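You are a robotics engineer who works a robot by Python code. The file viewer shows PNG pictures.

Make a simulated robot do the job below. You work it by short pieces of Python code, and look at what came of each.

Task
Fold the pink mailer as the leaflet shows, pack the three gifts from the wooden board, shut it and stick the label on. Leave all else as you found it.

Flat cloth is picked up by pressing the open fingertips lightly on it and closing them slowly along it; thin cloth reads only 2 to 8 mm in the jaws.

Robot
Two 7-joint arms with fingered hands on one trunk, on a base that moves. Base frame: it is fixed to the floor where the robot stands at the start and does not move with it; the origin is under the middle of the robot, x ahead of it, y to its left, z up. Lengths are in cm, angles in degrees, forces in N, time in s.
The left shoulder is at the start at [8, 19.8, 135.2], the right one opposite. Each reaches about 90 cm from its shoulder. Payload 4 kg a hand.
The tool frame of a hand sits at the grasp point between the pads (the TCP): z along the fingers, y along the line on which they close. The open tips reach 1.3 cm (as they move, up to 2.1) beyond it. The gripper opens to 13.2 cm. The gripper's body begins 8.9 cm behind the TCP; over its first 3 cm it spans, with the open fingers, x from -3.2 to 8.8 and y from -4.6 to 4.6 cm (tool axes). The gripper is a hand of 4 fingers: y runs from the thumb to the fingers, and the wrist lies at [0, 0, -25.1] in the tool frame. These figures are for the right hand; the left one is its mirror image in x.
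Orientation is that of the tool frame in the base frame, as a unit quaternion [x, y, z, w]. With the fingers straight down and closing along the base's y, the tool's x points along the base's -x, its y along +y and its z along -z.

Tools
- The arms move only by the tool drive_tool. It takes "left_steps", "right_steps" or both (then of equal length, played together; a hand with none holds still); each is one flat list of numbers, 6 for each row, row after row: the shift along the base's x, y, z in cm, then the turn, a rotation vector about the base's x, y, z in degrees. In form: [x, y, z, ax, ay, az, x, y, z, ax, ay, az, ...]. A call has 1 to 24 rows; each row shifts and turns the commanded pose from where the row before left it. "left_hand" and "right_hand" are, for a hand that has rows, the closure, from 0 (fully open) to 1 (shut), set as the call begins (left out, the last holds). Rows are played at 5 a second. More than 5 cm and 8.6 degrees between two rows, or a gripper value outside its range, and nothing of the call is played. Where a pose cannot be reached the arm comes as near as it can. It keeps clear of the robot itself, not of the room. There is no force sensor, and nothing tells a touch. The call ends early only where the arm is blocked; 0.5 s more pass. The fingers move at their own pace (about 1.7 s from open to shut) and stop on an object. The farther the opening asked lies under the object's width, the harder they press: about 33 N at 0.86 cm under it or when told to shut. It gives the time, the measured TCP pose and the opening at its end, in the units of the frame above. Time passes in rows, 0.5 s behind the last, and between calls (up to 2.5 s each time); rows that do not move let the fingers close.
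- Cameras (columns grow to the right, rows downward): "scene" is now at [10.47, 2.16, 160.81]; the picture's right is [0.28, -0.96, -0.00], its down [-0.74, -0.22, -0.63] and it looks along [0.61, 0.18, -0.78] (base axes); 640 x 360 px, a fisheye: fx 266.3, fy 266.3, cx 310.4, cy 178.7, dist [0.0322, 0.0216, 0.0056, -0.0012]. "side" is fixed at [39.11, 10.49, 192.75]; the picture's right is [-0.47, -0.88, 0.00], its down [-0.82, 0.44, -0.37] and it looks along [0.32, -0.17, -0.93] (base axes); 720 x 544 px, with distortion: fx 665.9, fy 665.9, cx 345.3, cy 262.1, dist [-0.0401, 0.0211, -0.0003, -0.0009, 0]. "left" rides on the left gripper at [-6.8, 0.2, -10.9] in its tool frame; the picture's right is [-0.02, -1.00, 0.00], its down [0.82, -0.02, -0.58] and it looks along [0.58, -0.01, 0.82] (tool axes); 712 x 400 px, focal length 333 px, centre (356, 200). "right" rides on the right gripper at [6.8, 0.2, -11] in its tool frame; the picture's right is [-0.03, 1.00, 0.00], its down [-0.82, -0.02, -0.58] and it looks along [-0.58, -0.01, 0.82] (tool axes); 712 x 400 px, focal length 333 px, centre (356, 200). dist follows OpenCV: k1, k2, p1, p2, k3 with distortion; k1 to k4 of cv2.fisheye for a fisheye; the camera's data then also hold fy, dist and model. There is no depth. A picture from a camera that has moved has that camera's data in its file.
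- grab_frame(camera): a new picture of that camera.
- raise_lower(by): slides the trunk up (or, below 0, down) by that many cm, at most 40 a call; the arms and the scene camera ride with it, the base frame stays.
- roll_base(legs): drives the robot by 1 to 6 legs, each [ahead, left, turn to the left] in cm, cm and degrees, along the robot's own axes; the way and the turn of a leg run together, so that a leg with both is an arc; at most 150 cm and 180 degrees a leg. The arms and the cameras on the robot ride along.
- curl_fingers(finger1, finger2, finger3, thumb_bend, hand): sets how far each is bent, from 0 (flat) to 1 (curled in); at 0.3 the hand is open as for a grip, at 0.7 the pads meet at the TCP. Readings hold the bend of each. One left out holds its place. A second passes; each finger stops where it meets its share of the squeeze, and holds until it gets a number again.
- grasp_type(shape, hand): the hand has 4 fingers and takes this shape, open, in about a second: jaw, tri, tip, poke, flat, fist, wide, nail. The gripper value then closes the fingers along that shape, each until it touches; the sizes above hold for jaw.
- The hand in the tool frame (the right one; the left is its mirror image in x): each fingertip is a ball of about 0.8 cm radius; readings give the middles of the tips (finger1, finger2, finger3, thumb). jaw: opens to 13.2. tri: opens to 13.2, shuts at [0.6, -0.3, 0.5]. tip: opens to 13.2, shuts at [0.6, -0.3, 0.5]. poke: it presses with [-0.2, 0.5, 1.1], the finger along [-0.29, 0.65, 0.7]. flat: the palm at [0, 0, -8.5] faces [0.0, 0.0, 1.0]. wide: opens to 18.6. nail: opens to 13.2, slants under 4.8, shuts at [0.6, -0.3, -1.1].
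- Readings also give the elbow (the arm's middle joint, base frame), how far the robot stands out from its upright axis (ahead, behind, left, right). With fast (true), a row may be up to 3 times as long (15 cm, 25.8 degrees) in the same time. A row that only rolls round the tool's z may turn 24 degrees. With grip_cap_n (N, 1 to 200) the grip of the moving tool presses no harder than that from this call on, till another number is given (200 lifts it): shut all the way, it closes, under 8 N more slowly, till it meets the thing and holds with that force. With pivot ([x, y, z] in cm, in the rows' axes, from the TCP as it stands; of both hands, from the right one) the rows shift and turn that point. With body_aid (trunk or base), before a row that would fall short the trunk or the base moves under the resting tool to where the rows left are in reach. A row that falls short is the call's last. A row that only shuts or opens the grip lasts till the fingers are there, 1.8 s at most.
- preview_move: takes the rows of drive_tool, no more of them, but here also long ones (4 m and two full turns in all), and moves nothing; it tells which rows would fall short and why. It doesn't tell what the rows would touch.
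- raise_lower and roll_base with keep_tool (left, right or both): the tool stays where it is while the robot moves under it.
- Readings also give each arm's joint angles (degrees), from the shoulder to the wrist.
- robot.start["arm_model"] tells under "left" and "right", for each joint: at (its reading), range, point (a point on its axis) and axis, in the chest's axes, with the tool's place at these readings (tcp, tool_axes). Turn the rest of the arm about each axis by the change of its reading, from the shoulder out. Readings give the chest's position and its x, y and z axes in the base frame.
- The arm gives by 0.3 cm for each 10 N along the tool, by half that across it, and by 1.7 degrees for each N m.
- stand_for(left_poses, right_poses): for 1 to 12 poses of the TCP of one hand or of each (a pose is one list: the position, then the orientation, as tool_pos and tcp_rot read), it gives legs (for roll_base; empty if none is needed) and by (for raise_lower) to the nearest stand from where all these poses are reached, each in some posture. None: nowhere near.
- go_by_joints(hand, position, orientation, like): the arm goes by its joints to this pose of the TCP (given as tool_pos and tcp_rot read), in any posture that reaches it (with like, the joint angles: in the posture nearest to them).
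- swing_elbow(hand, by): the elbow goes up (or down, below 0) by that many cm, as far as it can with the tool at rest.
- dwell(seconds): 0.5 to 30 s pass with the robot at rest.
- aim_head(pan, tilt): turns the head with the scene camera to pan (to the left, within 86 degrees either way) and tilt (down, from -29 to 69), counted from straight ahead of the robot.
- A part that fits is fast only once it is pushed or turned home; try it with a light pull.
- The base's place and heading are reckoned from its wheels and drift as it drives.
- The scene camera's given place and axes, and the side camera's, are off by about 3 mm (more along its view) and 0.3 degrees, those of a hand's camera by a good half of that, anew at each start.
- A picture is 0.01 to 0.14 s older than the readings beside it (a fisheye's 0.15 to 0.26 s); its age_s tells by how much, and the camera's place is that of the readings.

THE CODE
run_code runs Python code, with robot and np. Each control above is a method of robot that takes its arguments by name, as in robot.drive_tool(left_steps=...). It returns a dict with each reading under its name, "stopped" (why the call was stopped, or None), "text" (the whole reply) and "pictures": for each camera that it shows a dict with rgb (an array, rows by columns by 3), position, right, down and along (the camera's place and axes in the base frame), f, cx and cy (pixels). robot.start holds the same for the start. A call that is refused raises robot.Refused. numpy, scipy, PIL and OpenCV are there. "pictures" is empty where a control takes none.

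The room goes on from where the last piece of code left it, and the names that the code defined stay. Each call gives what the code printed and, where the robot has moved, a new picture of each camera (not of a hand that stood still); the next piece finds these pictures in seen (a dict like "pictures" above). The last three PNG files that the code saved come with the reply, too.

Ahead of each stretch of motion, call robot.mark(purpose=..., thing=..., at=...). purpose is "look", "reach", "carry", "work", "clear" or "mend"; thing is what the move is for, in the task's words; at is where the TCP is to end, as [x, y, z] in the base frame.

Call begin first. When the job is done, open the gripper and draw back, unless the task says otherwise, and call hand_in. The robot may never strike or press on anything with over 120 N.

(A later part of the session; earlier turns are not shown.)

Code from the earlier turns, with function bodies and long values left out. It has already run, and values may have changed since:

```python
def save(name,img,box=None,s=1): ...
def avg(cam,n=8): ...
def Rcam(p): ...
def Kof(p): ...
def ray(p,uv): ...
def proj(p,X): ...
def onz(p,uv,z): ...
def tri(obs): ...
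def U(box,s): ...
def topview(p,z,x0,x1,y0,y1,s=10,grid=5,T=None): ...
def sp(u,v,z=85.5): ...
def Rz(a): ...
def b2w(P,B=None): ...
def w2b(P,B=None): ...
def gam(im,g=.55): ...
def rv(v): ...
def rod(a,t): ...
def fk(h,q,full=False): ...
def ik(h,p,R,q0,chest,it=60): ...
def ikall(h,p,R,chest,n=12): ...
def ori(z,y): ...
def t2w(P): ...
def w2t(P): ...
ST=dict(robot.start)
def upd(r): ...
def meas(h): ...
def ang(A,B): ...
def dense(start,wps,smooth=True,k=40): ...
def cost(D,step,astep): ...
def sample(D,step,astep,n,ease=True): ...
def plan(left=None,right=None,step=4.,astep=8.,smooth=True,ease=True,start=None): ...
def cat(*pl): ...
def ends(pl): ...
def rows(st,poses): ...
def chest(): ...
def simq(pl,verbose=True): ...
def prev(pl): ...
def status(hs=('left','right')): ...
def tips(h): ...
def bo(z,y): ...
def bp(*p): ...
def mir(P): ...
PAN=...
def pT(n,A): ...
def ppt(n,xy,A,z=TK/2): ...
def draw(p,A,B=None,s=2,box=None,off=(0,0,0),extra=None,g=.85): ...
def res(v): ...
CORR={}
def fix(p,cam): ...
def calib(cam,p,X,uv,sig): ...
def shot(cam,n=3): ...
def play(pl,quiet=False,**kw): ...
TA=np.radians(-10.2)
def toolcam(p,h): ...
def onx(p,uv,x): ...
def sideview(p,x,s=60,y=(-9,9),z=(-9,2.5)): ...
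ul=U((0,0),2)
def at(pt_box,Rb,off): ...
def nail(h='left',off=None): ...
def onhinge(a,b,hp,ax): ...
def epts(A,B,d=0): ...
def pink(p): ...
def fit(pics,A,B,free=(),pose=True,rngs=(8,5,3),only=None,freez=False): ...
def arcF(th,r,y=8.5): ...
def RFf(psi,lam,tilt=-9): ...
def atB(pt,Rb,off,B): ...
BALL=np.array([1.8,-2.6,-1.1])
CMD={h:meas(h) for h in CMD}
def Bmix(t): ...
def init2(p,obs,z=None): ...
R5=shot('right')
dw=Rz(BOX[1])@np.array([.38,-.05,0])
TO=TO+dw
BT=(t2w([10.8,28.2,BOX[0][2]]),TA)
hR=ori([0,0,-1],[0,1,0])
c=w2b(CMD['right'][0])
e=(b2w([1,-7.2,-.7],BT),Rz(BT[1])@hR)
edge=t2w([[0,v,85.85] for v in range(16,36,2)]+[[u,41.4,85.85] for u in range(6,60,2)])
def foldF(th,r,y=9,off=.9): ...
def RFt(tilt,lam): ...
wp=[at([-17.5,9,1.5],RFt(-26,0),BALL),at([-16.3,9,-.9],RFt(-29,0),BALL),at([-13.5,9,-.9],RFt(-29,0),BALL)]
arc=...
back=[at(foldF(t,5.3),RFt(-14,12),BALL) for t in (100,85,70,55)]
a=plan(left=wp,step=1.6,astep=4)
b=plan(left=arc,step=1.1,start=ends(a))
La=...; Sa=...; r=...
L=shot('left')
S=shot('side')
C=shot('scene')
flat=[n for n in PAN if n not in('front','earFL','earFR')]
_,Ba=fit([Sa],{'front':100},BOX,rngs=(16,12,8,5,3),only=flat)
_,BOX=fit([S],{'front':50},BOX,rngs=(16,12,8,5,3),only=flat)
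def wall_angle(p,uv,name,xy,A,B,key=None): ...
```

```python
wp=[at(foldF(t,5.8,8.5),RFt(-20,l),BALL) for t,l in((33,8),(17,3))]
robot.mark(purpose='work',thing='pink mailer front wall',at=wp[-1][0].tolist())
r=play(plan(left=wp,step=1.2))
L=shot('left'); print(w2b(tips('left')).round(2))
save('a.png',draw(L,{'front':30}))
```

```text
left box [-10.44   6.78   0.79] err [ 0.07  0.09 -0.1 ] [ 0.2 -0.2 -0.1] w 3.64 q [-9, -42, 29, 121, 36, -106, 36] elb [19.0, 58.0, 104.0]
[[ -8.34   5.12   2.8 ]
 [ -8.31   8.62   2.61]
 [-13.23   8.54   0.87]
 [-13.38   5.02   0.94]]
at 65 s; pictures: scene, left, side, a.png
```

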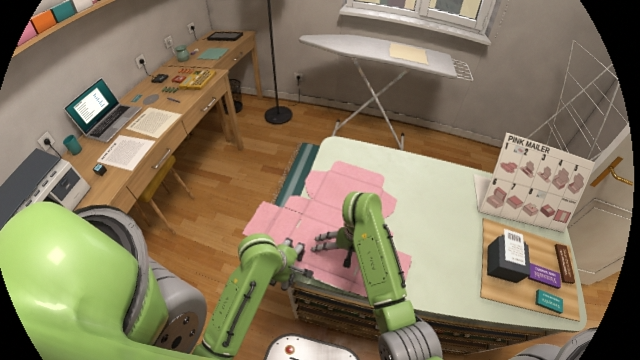

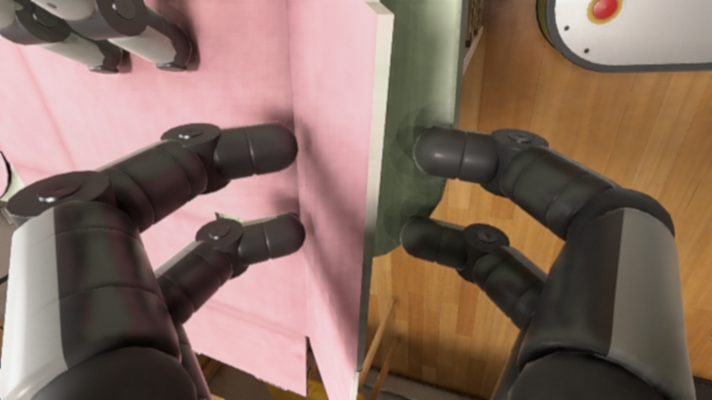

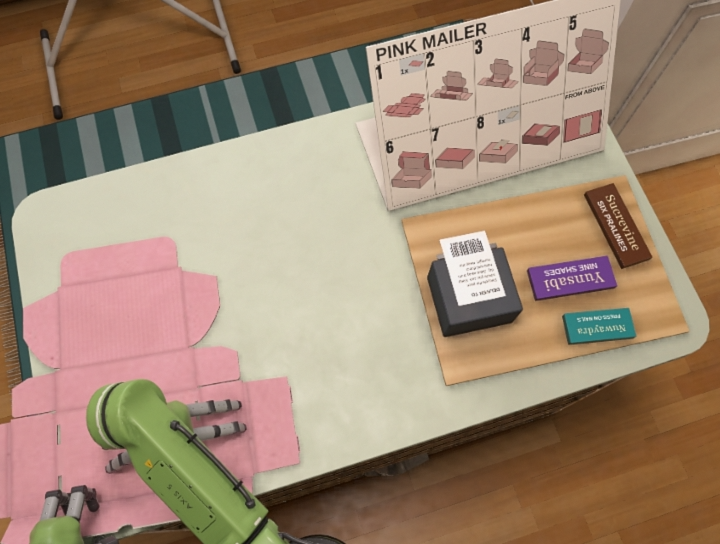

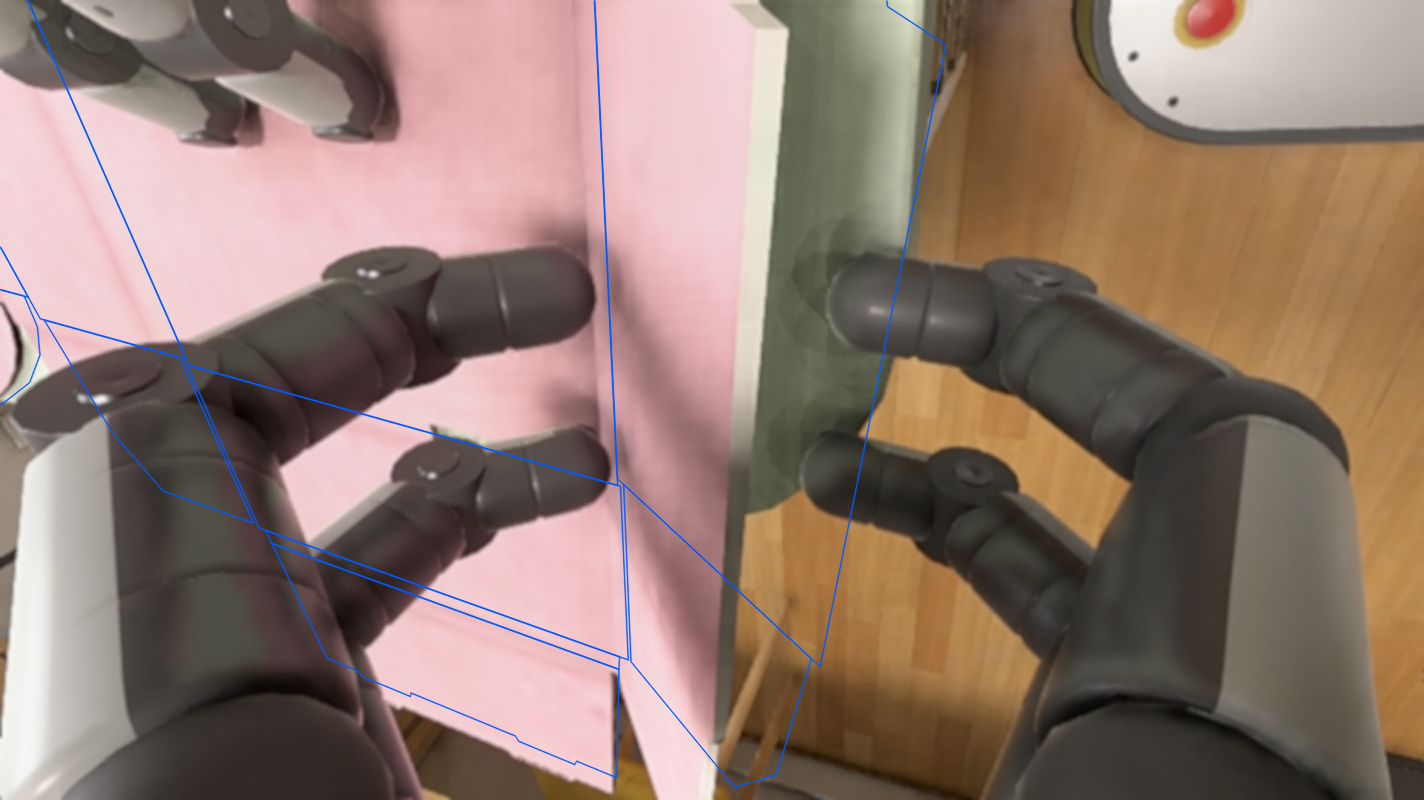

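```python
print(wall_angle(L,ul(720,741),'front',(-14.42,11.4),{},BOX),wall_angle(L,ul(770,27),'front',(-14.42,1.1),{},BOX))
S=shot('side'); _,Bn=fit([S],{'front':50},BOX,only=flat)
save('a.png',draw(L,{'front':55}))
```

```text
(np.float64(49.0), np.float64(9.8)) (np.float64(48.5), np.float64(9.5))
fit n [132] med 0.27 dpose [ 0. -0.  0.] 0.0 {}
at 65 s; pictures: a.png
```

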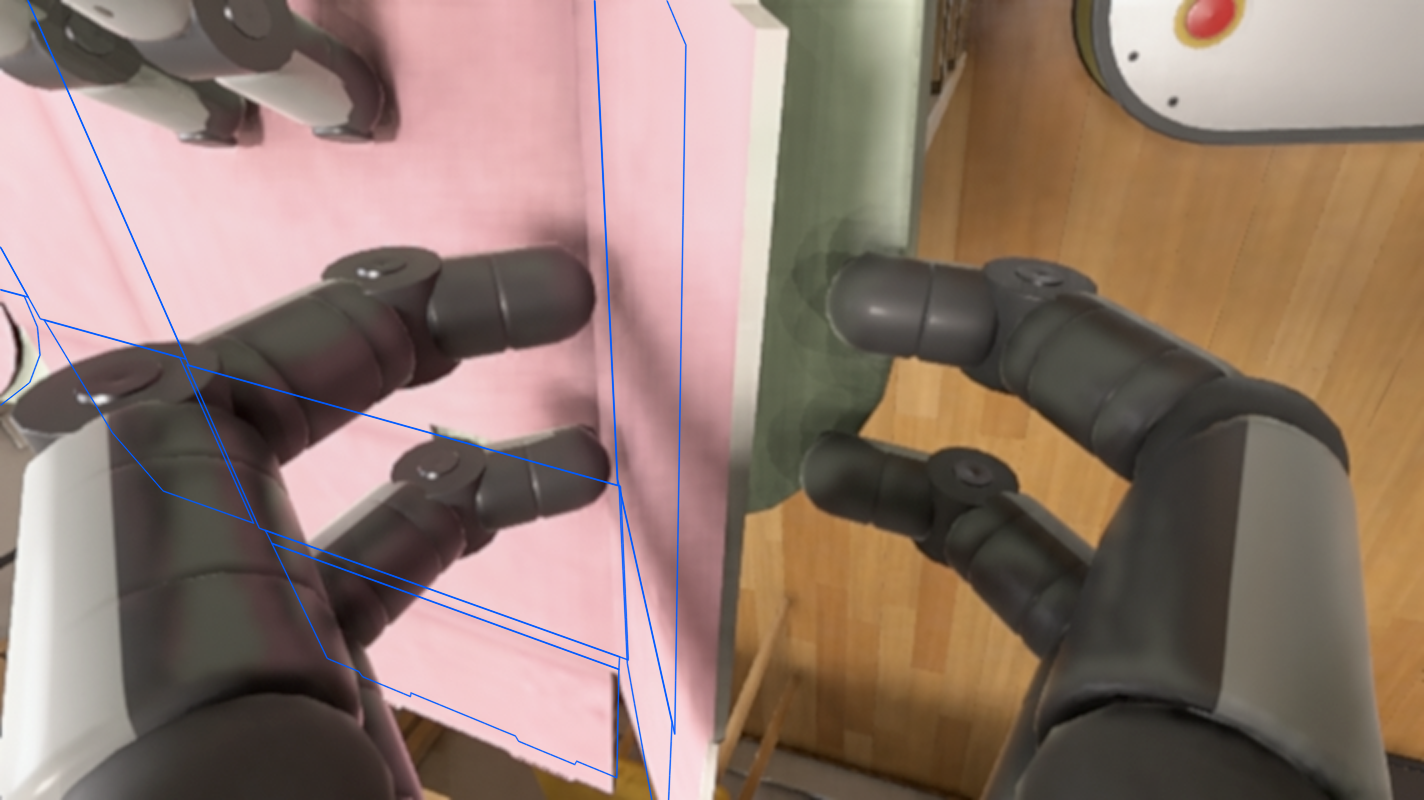

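```python
hR=Rz(BOX[1])@ori([0,0,-1],[0,1,0]); c=w2b(CMD['right'][0])
robot.mark(purpose='reach',thing='pink mailer',at=bp(3.3,-6,-1.3).tolist())
r=play(plan(right=[(bp(c[0]+.2,c[1],.7),None),(bp(3.1,-6,.7),hR),(bp(3.3,-6,-1.3),None)],step=1.3,astep=4))
arc=[at(foldF(t,np.interp(t,[40,140],[5.7,5.4]),8.6),RFt(np.interp(t,[40,140],[-20,-14]),np.interp(t,[20,110],[3,12])),BALL) for t in (40,55,70,85,100,112,124,135)]
b=plan(left=arc,step=1.2); simq(b); prev(b)
robot.mark(purpose='work',thing='pink mailer front wall',at=arc[-1][0].tolist())
r=play(b); La=shot('left',2); Sa=shot('side',2); _,Ba=fit([Sa],{'front':135},BOX,rngs=(10,8,5,3),only=flat)
print(w2b(tips('left'),Ba).round(2))
save('a.png',draw(La,{'front':138},Ba))
```

```text
right box [ 3.18 -5.96 -0.32] err [-0.12  0.04  0.98] [ 0.2 -0.7 -0.2] w 18.62 q [-28, -7, 55, 53, 137, 124, 82] elb [35.0, 19.0, 109.0]
left n 11 ikerr 0.02 end [  -1.  -25.   42.   99.   60. -129.   46.] min [  -8.  -42.   30.   99.   38. -130.   36.] max [  -0.  -25.   43.  121.   60. -108.   46.]
every row is in reach
left fingertips at the last pose, as now bent (base frame): [[65.9, 40.0, 92.4], [67.0, 43.4, 91.7], [62.0, 44.7, 90.4], [60.9, 41.3, 91.1]]
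left box [-1.64  7.06  4.75] err [-0.1   0.3   0.22] [-0.1 -0.   0.1] w 3.72 q [0, -25, 42, 100, 61, -130, 46] elb [31.0, 54.0, 104.0]
fit n [137] med 0.3 dpose [0.2  0.09 0.  ] -0.5 {}
[[ 0.4   5.61  6.78]
 [ 0.38  9.03  6.03]
 [-4.86  8.73  4.76]
 [-4.69  5.31  5.6 ]]
at 70 s; pictures: scene, right, left, side, a.png
```

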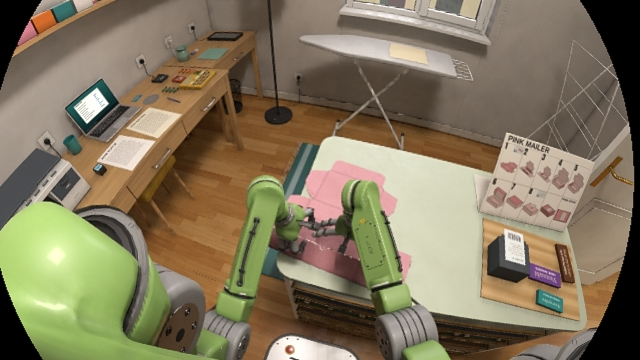

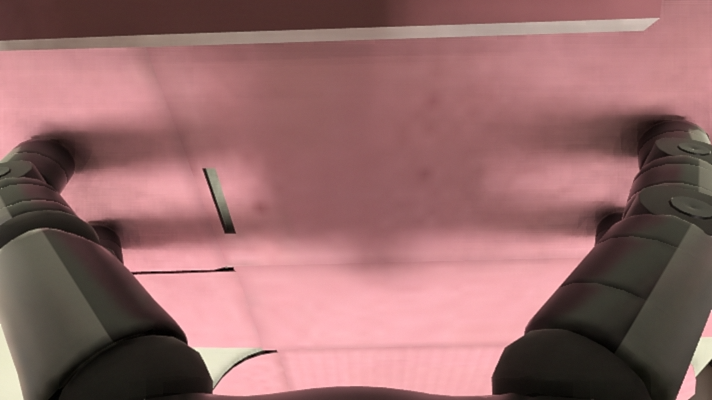

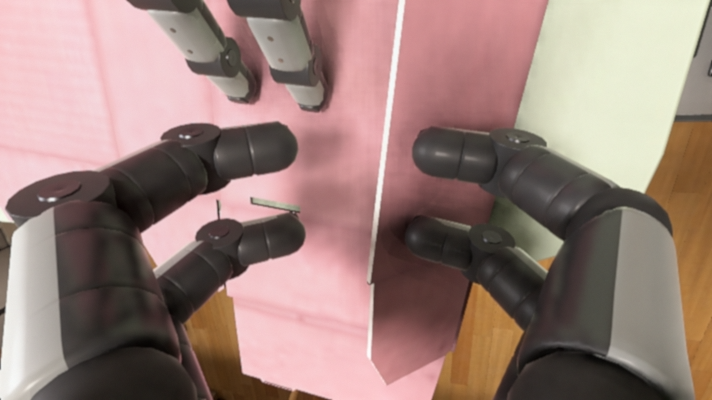

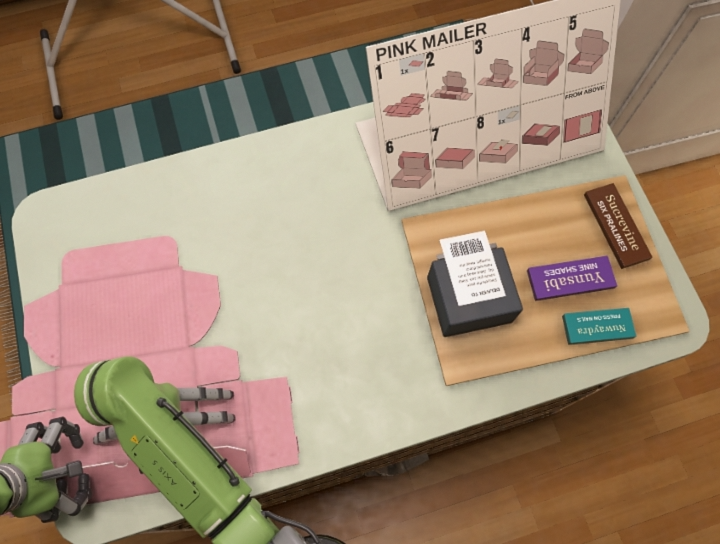

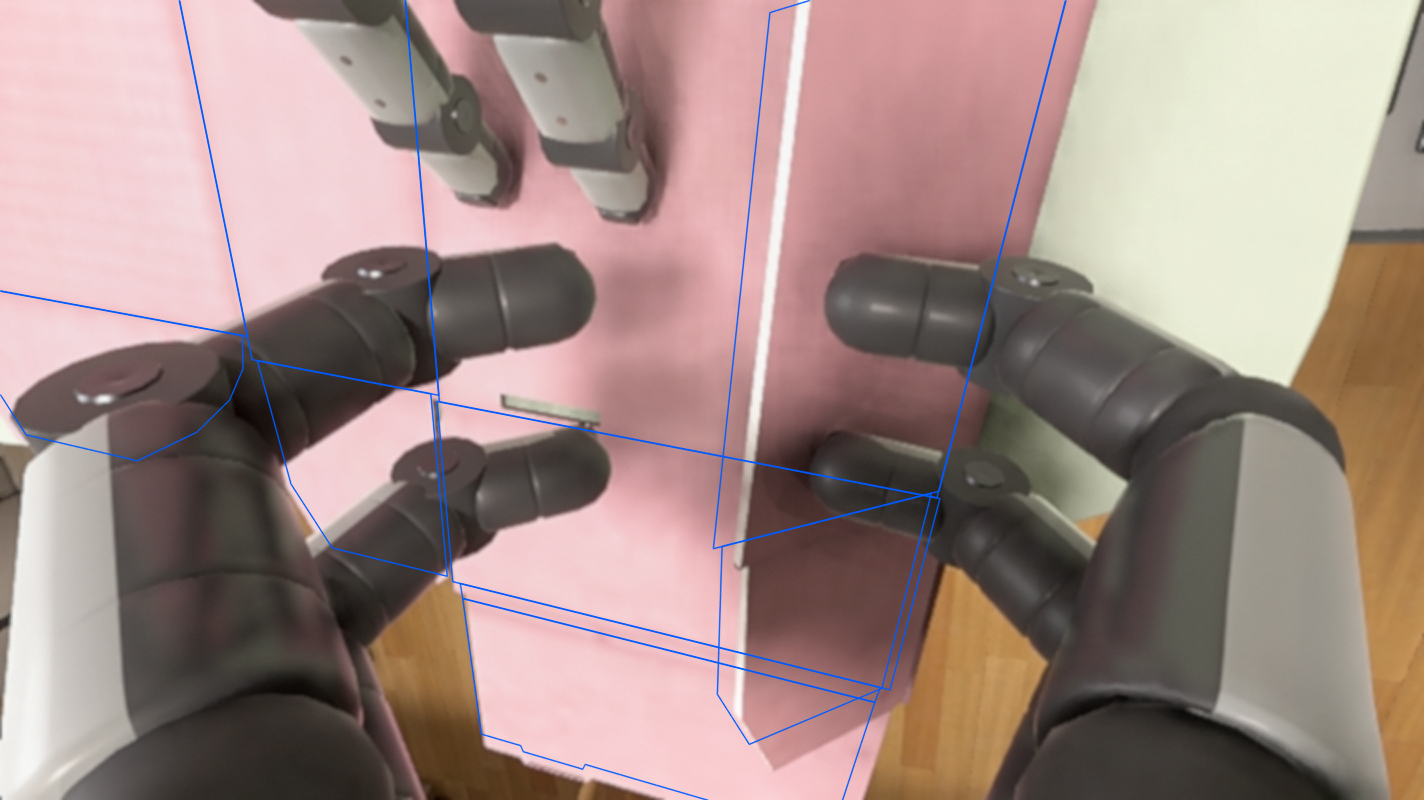

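```python
BOX=Ba
print(wall_angle(La,ul(739,567),'front',(-14.42,11.4),{},BOX))
e=at(foldF(141,5.5,8.6),RFt(-14,12),BALL)
r=play(plan(left=[e],step=.8)); La=shot('left',1)
back=[at(foldF(t,5.5,8.6),RFt(-15,12),BALL) for t in (125,105,85,62)]
robot.mark(purpose='clear',thing='pink mailer front wall',at=back[-1][0].tolist())
r=play(plan(left=back,step=1.6)); L=shot('left')
save('a.png',draw(La,{'front':138})); save('b.png',draw(L,{'front':90}))
```

```text
(np.float64(130.5), np.float64(2.9))
left box [-1.25  6.96  4.64] err [-0.23  0.21  0.43] [0.2 0.  0.3] w 3.7 q [0, -24, 42, 98, 61, -130, 46] elb [32.0, 54.0, 104.0]
left box [-8.12  6.82  4.65] err [-0.02  0.06  0.12] [-0.  0.  0.] w 3.67 q [2, -38, 42, 112, 60, -128, 42] elb [25.0, 55.0, 104.0]
at 73 s; pictures: scene, left, side, a.png, b.png
```

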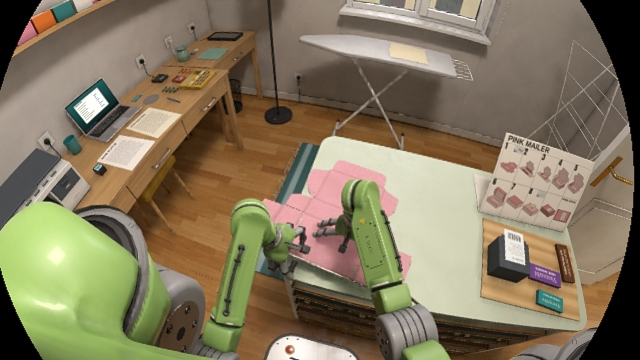

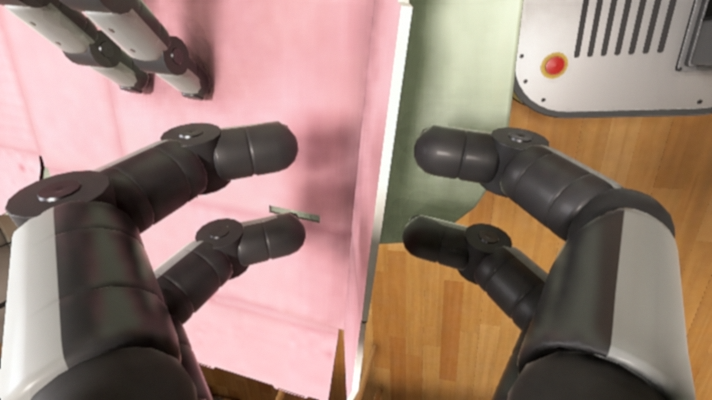

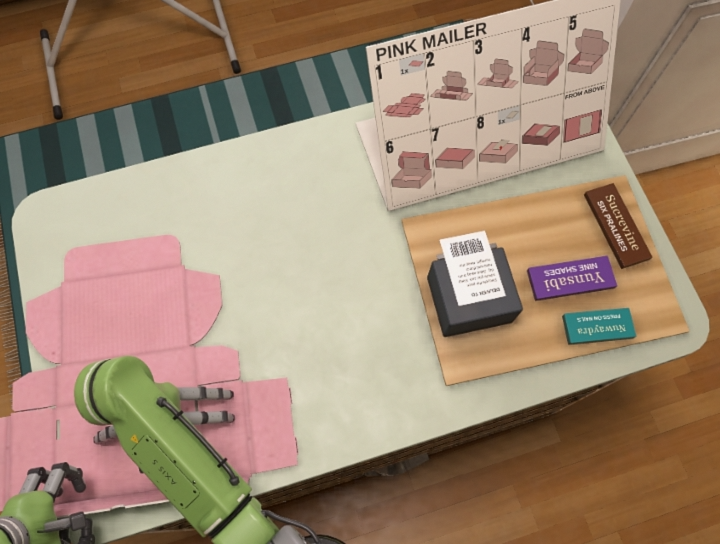

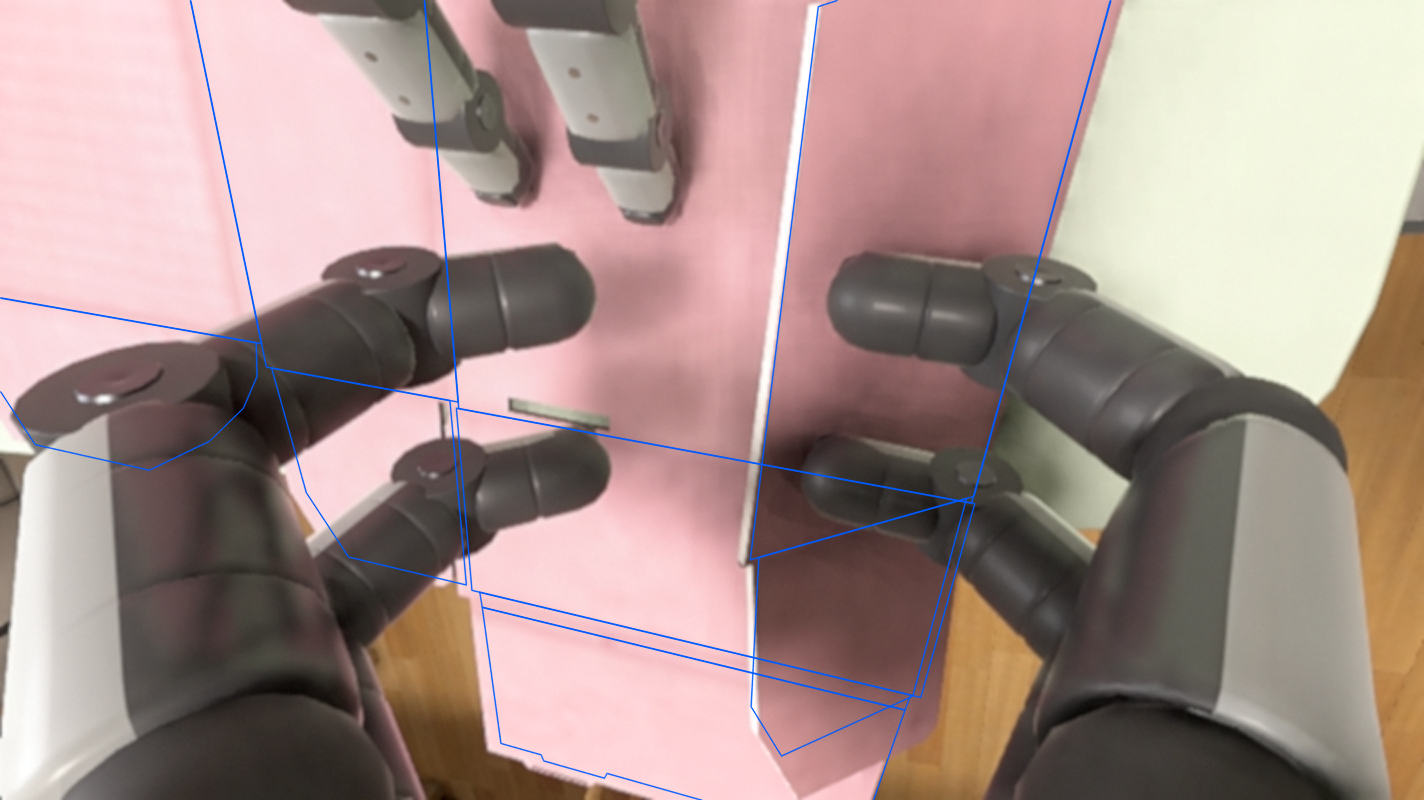

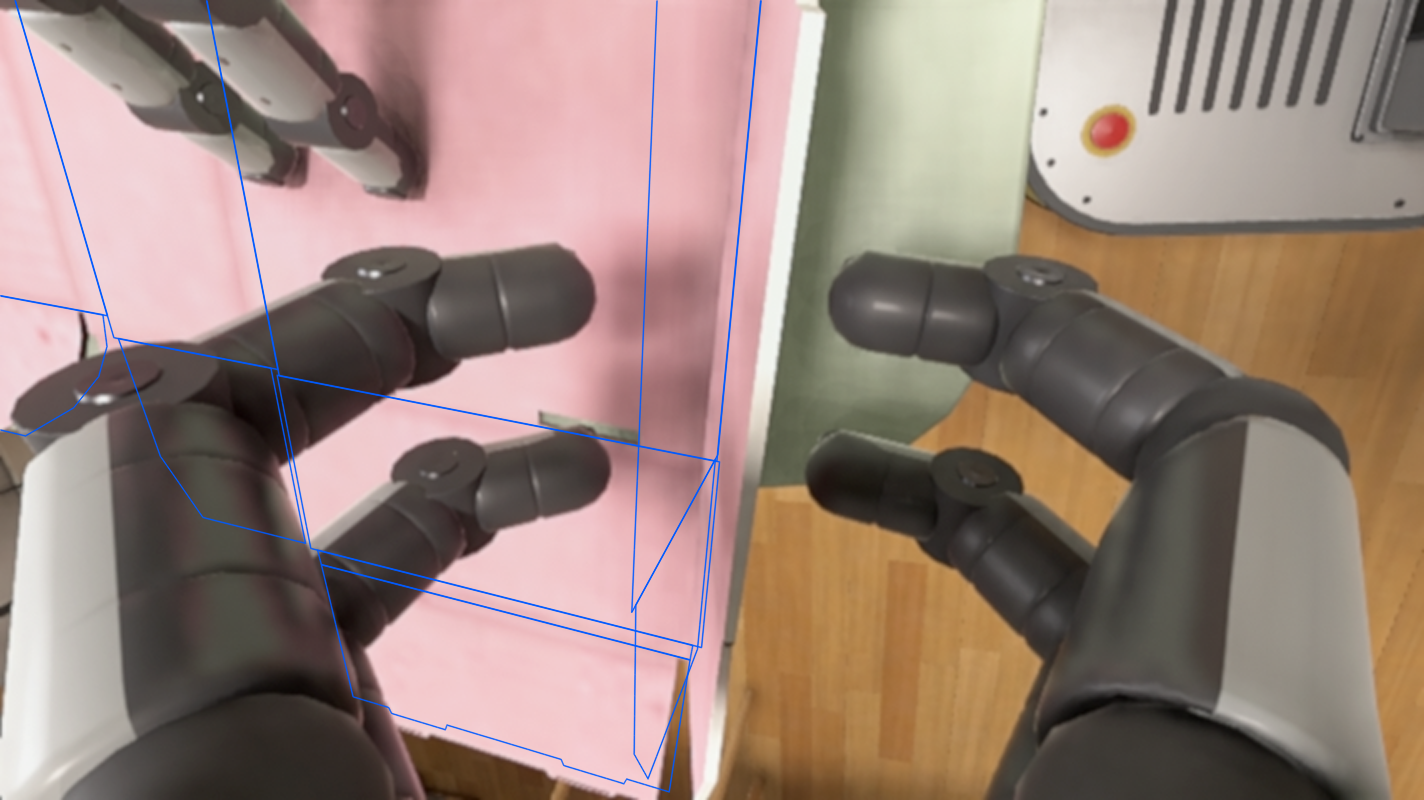

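```python
S=shot('side'); _,BOX=fit([S],{'front':75},BOX,only=flat)
print(wall_angle(La,ul(745,563),'front',(-14.42,11.4),{},BOX),wall_angle(L,ul(729,644),'front',(-14.42,11.4),{},BOX),wall_angle(L,ul(811,10),'front',(-14.42,1.1),{},BOX))
save('a.png',draw(L,{'front':72})); print(ST['clock'])
```

```text
fit n [134] med 0.24 dpose [0.3 0.1 0. ] -1.01 {}
(np.float64(134.5), np.float64(5.9)) (np.float64(70.0), np.float64(6.5)) (np.float64(70.5), np.float64(12.3))
72.7
at 73 s; pictures: a.png
```

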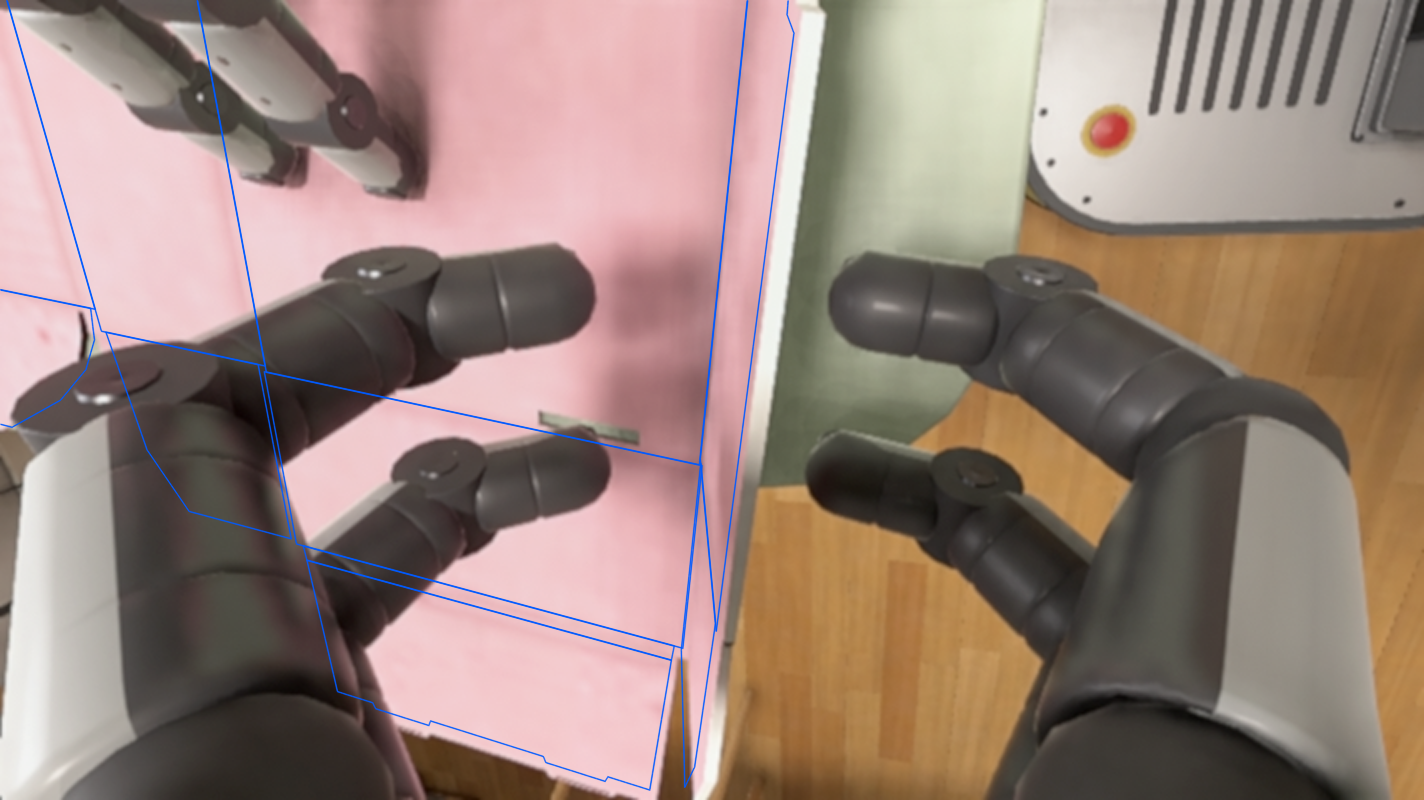

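```python
arc=[at(foldF(t,5.5,9.2),RFt(-14,12),BALL) for t in (75,92,110,126,141,155,169)]
b=plan(left=arc,step=1.4); simq(b); prev(b)
robot.mark(purpose='work',thing='pink mailer front wall',at=arc[-1][0].tolist())
r=play(b); La=shot('left',1); Sa=shot('side',1); _,Ba=fit([Sa],{'front':165},BOX,rngs=(10,8,5,3),only=flat)
print(w2b(tips('left'),Ba).round(2), ST['left_fingertips'])
save('a.png',draw(La,{'front':166},Ba))
```

```text
left n 9 ikerr 0.01 end [   0.  -19.   38.   93.   57. -124.   40.] min [   0.  -37.   38.   93.   57. -134.   40.] max [   3.  -19.   46.  110.   64. -124.   46.]
every row is in reach
left fingertips at the last pose, as now bent (base frame): [[68.7, 39.9, 89.9], [69.8, 43.2, 89.1], [64.9, 44.6, 87.9], [63.7, 41.3, 88.6]]
left box [0.09 7.43 3.14] err [-0.41  0.08  1.16] [0.8 0.3 0.5] w 3.75 q [0, -20, 42, 92, 58, -126, 42] elb [34.0, 54.0, 104.0]
fit n [135] med 0.26 dpose [1.09 0.16 0.  ] -4.15 {}
[[ 0.89  5.97  5.13]
 [ 0.62  9.4   4.43]
 [-4.45  8.95  3.82]
 [-4.12  5.3   4.13]] [[-1.76, 2.64, -1.08], [1.75, 2.65, -1.06], [1.83, -2.44, -1.68], [-1.82, -2.51, -1.28]]
at 75 s; pictures: scene, left, side, a.png
```

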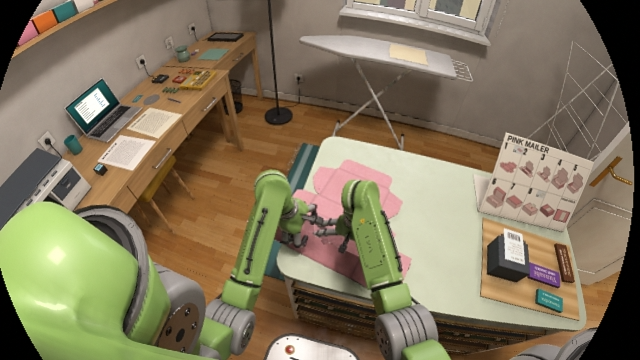

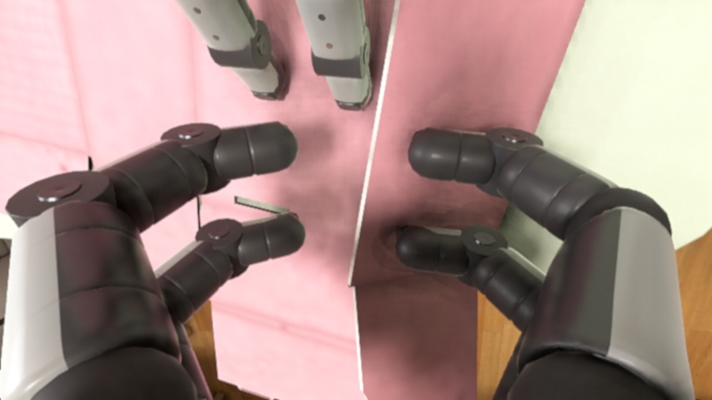

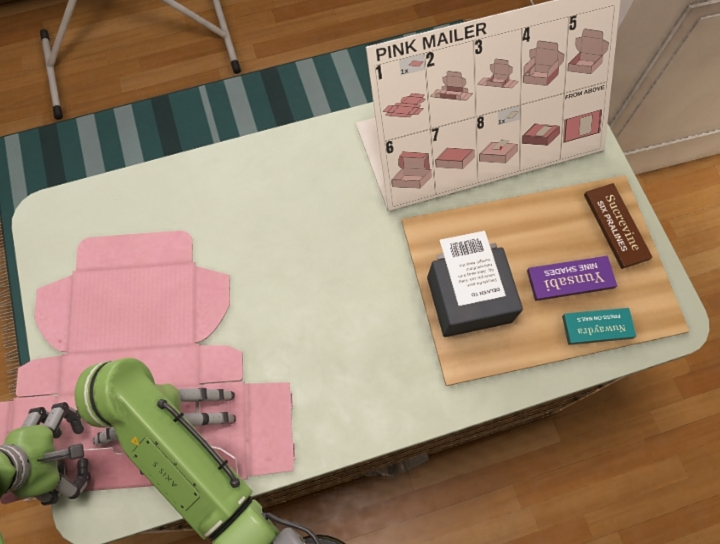

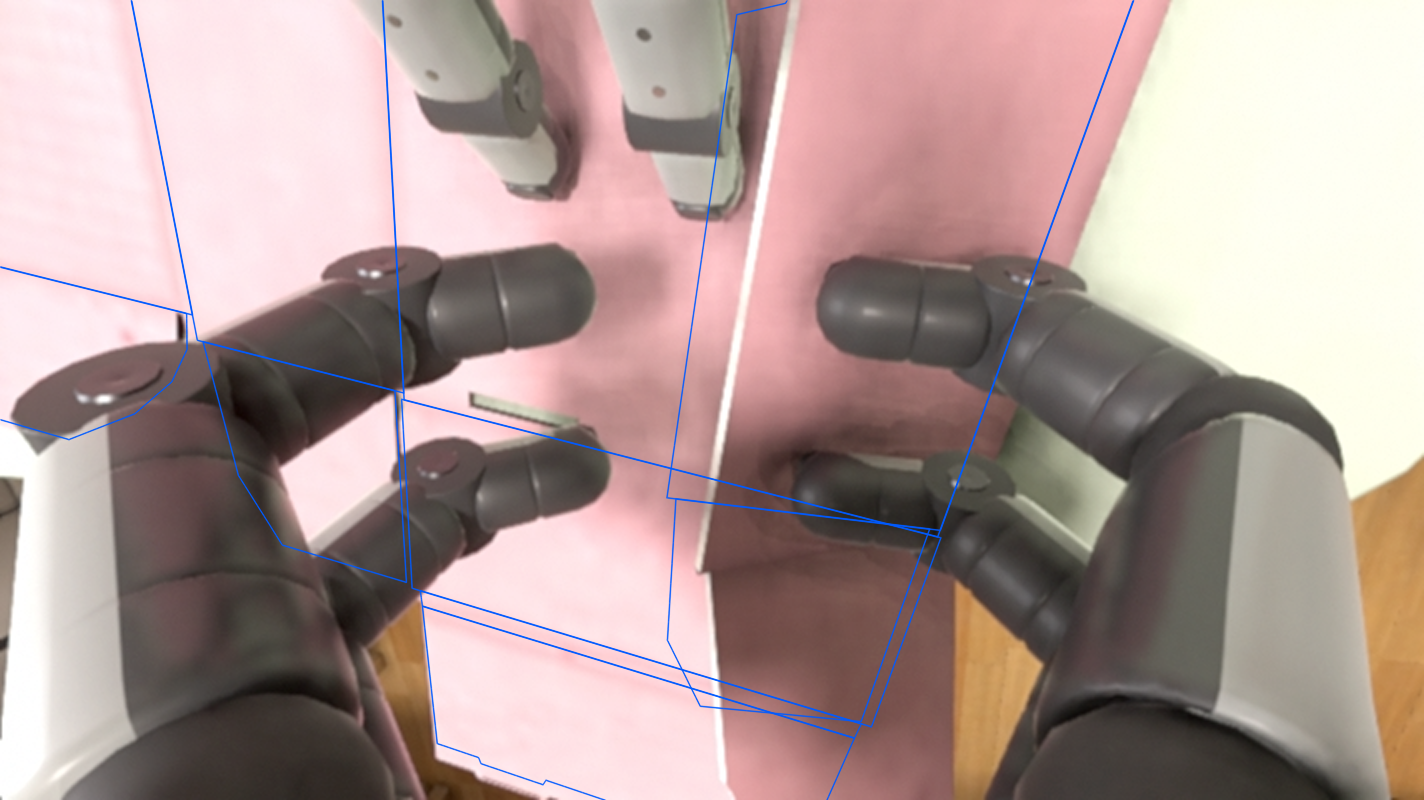

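```python
BOX=Ba
print(wall_angle(La,ul(701,571),'front',(-14.42,11.4),{},BOX))
back=[at(foldF(t,5.3,8.9),RFt(-15,12),BALL) for t in (140,120,100,80,62)]
robot.mark(purpose='clear',thing='pink mailer front wall',at=back[-1][0].tolist())
r=play(plan(left=back,step=1.8)); L=shot('left'); S=shot('side'); _,BOX=fit([S],{'front':75},BOX,only=flat); print(w2t(BOX[0]),np.degrees(BOX[1]-TA)); status()
save('b.png',draw(L,{'front':72}))
```

```text
(np.float64(142.0), np.float64(7.0))
left box [-8.11  7.09  4.06] err [-0.11  0.03 -0.29] [ 0.1 -0.1 -0.1] w 3.68 q [5, -34, 45, 104, 63, -129, 36] elb [27.0, 55.0, 104.0]
fit n [135] med 0.23 dpose [0.01 0.01 0.  ] 0.0 {}
[14.38957333 28.21187691 85.85016051] -13.056903398722904
left box [-8.12  7.09  4.06] err [-0.11  0.03 -0.29] [ 0.1 -0.1 -0.1] w 3.68 q [5, -34, 45, 104, 63, -129, 36] elb [27.0, 55.0, 104.0]
right box [ 2.3  -5.96 -0.38] err [-0.02  0.16  0.92] [ 0.4 -0.7 -0.7] w 18.57 q [-28, -8, 56, 52, 137, 124, 83] elb [36.0, 19.0, 109.0]
at 78 s; pictures: scene, left, side, b.png
```

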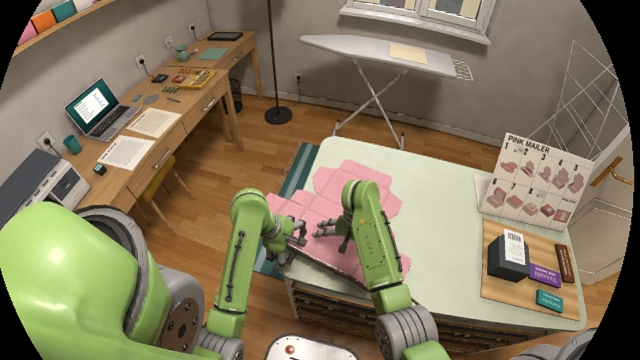

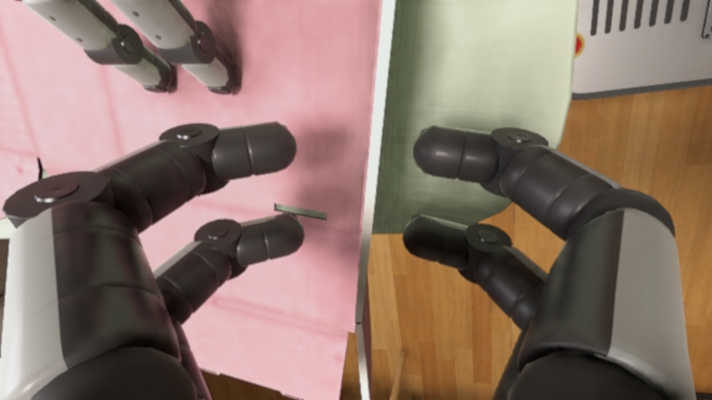

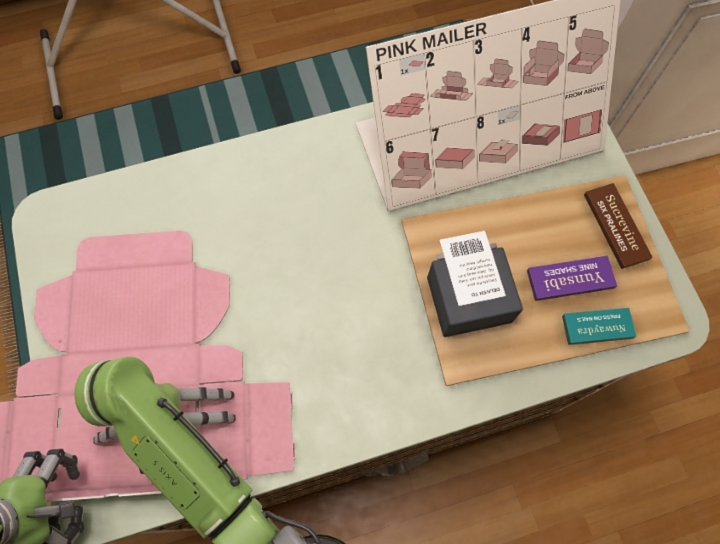

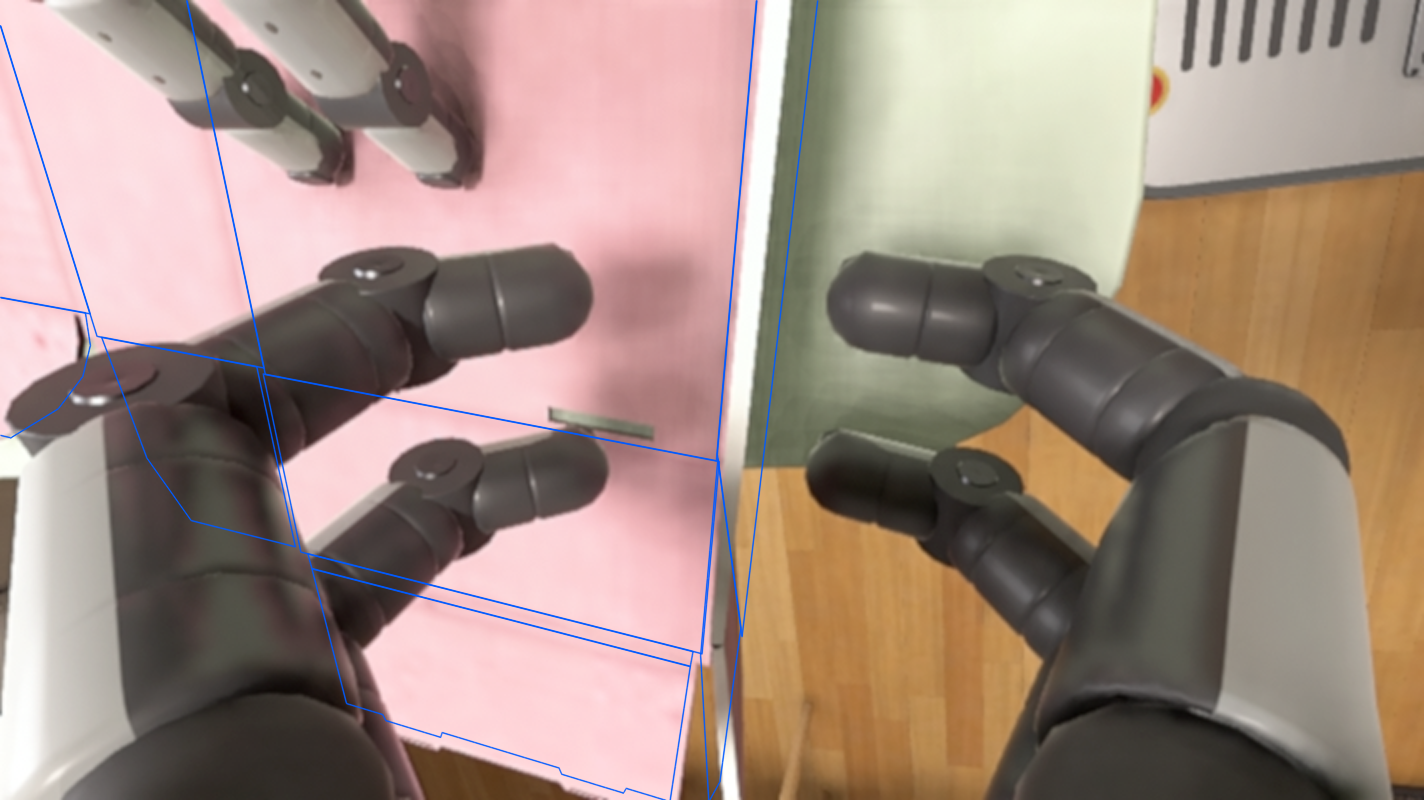

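```python
ANG={'front':77,'earFL':-10,'earFR':-10}
F2=np.array([1.8,3.05,.5])
def lidpose(tb,tl_abs,xi,y,lam,yaw,B,off=1.0):
    # ball of the near outer finger at xi from the lid hinge, on the outer face
    a,b=np.radians([tb,tl_abs]); H=np.array([7.52+6.88*np.cos(a),0,.1+6.88*np.sin(a)])
    P=H+xi*np.array([np.cos(b),0,np.sin(b)])+off*np.array([np.sin(b),0,-np.cos(b)])+[0,y,0]
    l=np.radians(lam); R=rv([0,-tl_abs,0])@rv([0,0,yaw])@ori([0,-np.sin(l),-np.cos(l)],[0,1,-.001])
    return atB(P,R,F2,B)
BT=(t2w([12.5,28.5,BOX[0][2]]),TA+np.radians(3))
def backpath(B):
    return [lidpose(0,0,3.6,19,68,15,B,1.2),lidpose(0,0,3.6,13.4,68,15,B,1.2),lidpose(15,17,3.5,13.1,68,14,B),lidpose(30,33,3.2,9.6,72,11,B),lidpose(50,56,3.1,9.0,76,7,B),lidpose(70,78,3.1,9,78,2,B),
      lidpose(90,93,3.0,9,80,-3,B),lidpose(108,98,2.7,9,80,-6,B),lidpose(124,100,2.4,9,80,-8,B),lidpose(138,100,2.1,9,80,-8,B)]
for cz in(134,128,122):
    ch=(np.r_[chest()[0][:2],cz],chest()[1]); q=np.array([20,30,10,40,90,-130,140.]); print(cz)
    for p,R in backpath(BT):
        q,e=ik('left',p,R,q,ch,300); ps=fk('left',q,True)[2]@Rz(ch[1]).T+ch[0]; print('  ',round(e,1),q.round().astype(int).tolist(),w2b(ps[3],BT).round(),w2b(ps[5],BT).round())
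```

```text
134
   9.3 [31, 48, -7, 28, 102, -115, 105] [-12.  27.  27.] [12. 40. 12.]
   0.3 [26, 56, -12, 19, 99, -104, 94] [-10.  26.  29.] [14. 36. 12.]
   0.0 [27, 35, -5, 49, 109, -111, 98] [-16.  23.  22.] [11. 35. 13.]
   0.0 [26, 27, -3, 59, 117, -113, 87] [-19.  21.  19.] [ 9. 33. 12.]
   0.0 [27, 23, -3, 64, 129, -122, 70] [-21.  21.  18.] [ 6. 33. 12.]
   0.0 [29, 17, -2, 72, 136, -130, 57] [-24.  20.  17.] [ 4. 33. 12.]
   0.0 [31, 12, 0, 79, 140, -137, 48] [-26.  19.  16.] [ 1. 34. 13.]
   0.0 [32, 7, 0, 85, 139, -139, 45] [-29.  18.  15.] [-2. 33. 13.]
   0.0 [34, 4, 0, 87, 139, -141, 43] [-30.  18.  15.] [-4. 33. 12.]
   0.0 [35, 3, -1, 87, 139, -142, 42] [-31.  17.  15.] [-5. 33. 11.]
128
   0.0 [31, 49, -1, 28, 105, -119, 112] [-11.  28.  23.] [14. 41. 11.]
   0.0 [26, 35, 8, 39, 106, -116, 119] [-14.  24.  19.] [14. 36. 11.]
   0.0 [27, 24, 14, 53, 112, -116, 111] [-17.  23.  16.] [11. 35. 13.]
   0.0 [26, 17, 15, 61, 119, -116, 98] [-20.  21.  14.] [ 9. 33. 12.]
   0.0 [27, 13, 15, 66, 131, -122, 81] [-22.  21.  13.] [ 6. 33. 12.]
   0.0 [29, 8, 16, 73, 138, -130, 67] [-24.  20.  12.] [ 4. 33. 12.]
   0.0 [31, 3, 17, 80, 143, -138, 59] [-26.  19.  11.] [ 1. 34. 13.]
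   0.0 [32, -1, 18, 85, 143, -140, 56] [-29.  18.  10.] [-2. 33. 13.]
   0.0 [34, -5, 18, 88, 143, -142, 54] [-30.  18.  10.] [-4. 33. 12.]
   0.0 [35, -6, 17, 88, 144, -144, 53] [-31.  17.  10.] [-5. 33. 11.]
122
   0.0 [31, 38, 13, 39, 113, -128, 130] [-13.  27.  15.] [14. 41. 11.]
   0.0 [26, 29, 18, 47, 111, -123, 133] [-14.  24.  13.] [14. 36. 11.]
   0.0 [27, 21, 22, 58, 115, -121, 123] [-17.  23.  11.] [11. 35. 13.]
   0.0 [26, 14, 22, 66, 121, -118, 109] [-20.  21.   9.] [ 9. 33. 12.]
   0.0 [27, 11, 22, 72, 132, -123, 91] [-22.  21.   7.] [ 6. 33. 12.]
   0.0 [29, 7, 22, 78, 140, -130, 76] [-24.  20.   7.] [ 4. 33. 12.]
   0.0 [31, 2, 23, 85, 145, -137, 68] [-26.  20.   6.] [ 1. 34. 13.]
   0.0 [32, -3, 24, 90, 146, -140, 66] [-28.  19.   5.] [-2. 33. 13.]
   0.0 [34, -6, 24, 93, 147, -143, 65] [-30.  18.   5.] [-4. 33. 12.]
   0.0 [35, -8, 24, 94, 148, -145, 64] [-31.  17.   4.] [-5. 33. 11.]
at 78 s; pictures: none, as the robot has not moved
```

```python
WN=np.array([1.8,0,-1.25])
def holdR(x,y,z,B,yaw=0,tilt=-12): return atB([x,y,z],rv([0,0,yaw])@rv([0,tilt,0])@ori([0,0,-1],[0,1,0]),WN,B)
c=w2b(CMD['left'][0]); cr=w2b(CMD['right'][0])
Rmid=Rz(TA)@rv([-25,0,0])@rv([0,0,55])@ori([0,0,-1],[1,0,0])
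lw=[(bp(c[0]-1,c[1]+.8,c[2]+4.6),None),(bp(c[0]+1,c[1]+8,c[2]+8.5),Rz(TA)@rv([-18,0,0])@rv([0,0,20])@ori([0,0,-1],[1,0,0])),(t2w([15,50,99]),Rmid)]
robot.mark(purpose='clear',thing='pink mailer front wall',at=lw[-1][0].tolist())
pl=plan(left=lw,right=[(bp(cr[0],cr[1],.9),None),holdR(-3.8,-2.6,2.2,BOX,-3.5),holdR(-3.9,-2.5,.55,BOX,-3.5)],step=2.5,astep=6); simq(pl); prev(pl)
r=play(pl)
if not r['stopped']:
    r=upd(robot.grasp_type(shape='jaw',hand='left'))
    r=upd(robot.raise_lower(by=-6.5,keep_tool='both')); print(ST['chest position']); status()
```

```text
left n 15 ikerr 0.01 end [  27.  -15.   90.   30.   90. -154.  103.] min [   5.  -40.   48.   30.   65. -160.   39.] max [  27.  -15.   92.  104.   91. -133.  103.]
right n 15 ikerr 0.02 end [-40. -14.  54.  62. 130. 118. 106.] min [-40. -15.  54.  51. 129. 118.  80.] max [-27.  -7.  58.  62. 137. 126. 106.]
every row is in reach
left fingertips at the last pose, as now bent (base frame): [[72.8, 57.2, 99.6], [70.3, 59.6, 98.7], [66.6, 56.3, 100.5], [69.2, 54.0, 101.3]]
right fingertips at the last pose, as now bent (base frame): [[65.1, 43.2, 86.4], [68.3, 41.6, 87.0], [59.0, 23.3, 87.1], [56.0, 25.1, 86.6]]
left box [-4.47 21.47 13.31] err [-0.14  0.1   0.16] [0.2 0.2 0.1] w 3.68 q [27, -16, 91, 31, 92, -156, 104] elb [42.0, 58.0, 117.0]
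right box [-2.01 -2.59 -0.03] err [-0.13  0.03  0.27] [0.2 0.1 0.2] w 18.57 q [-40, -15, 55, 64, 130, 119, 105] elb [31.0, 20.0, 107.0]
[19.07, 36.37, 131.97]
left box [-4.45 21.5  13.34] err [-0.13  0.14  0.19] [0.2 0.1 0.1] w 13.19 q [27, -15, 93, 31, 99, -163, 112] elb [43.0, 58.0, 116.0]
right box [-1.97 -2.49  0.18] err [-0.08  0.13  0.48] [0.5 0.2 0.1] w 18.56 q [-40, -15, 55, 66, 127, 124, 102] elb [31.0, 20.0, 105.0]
at 84 s; pictures: scene, right, left, side
```

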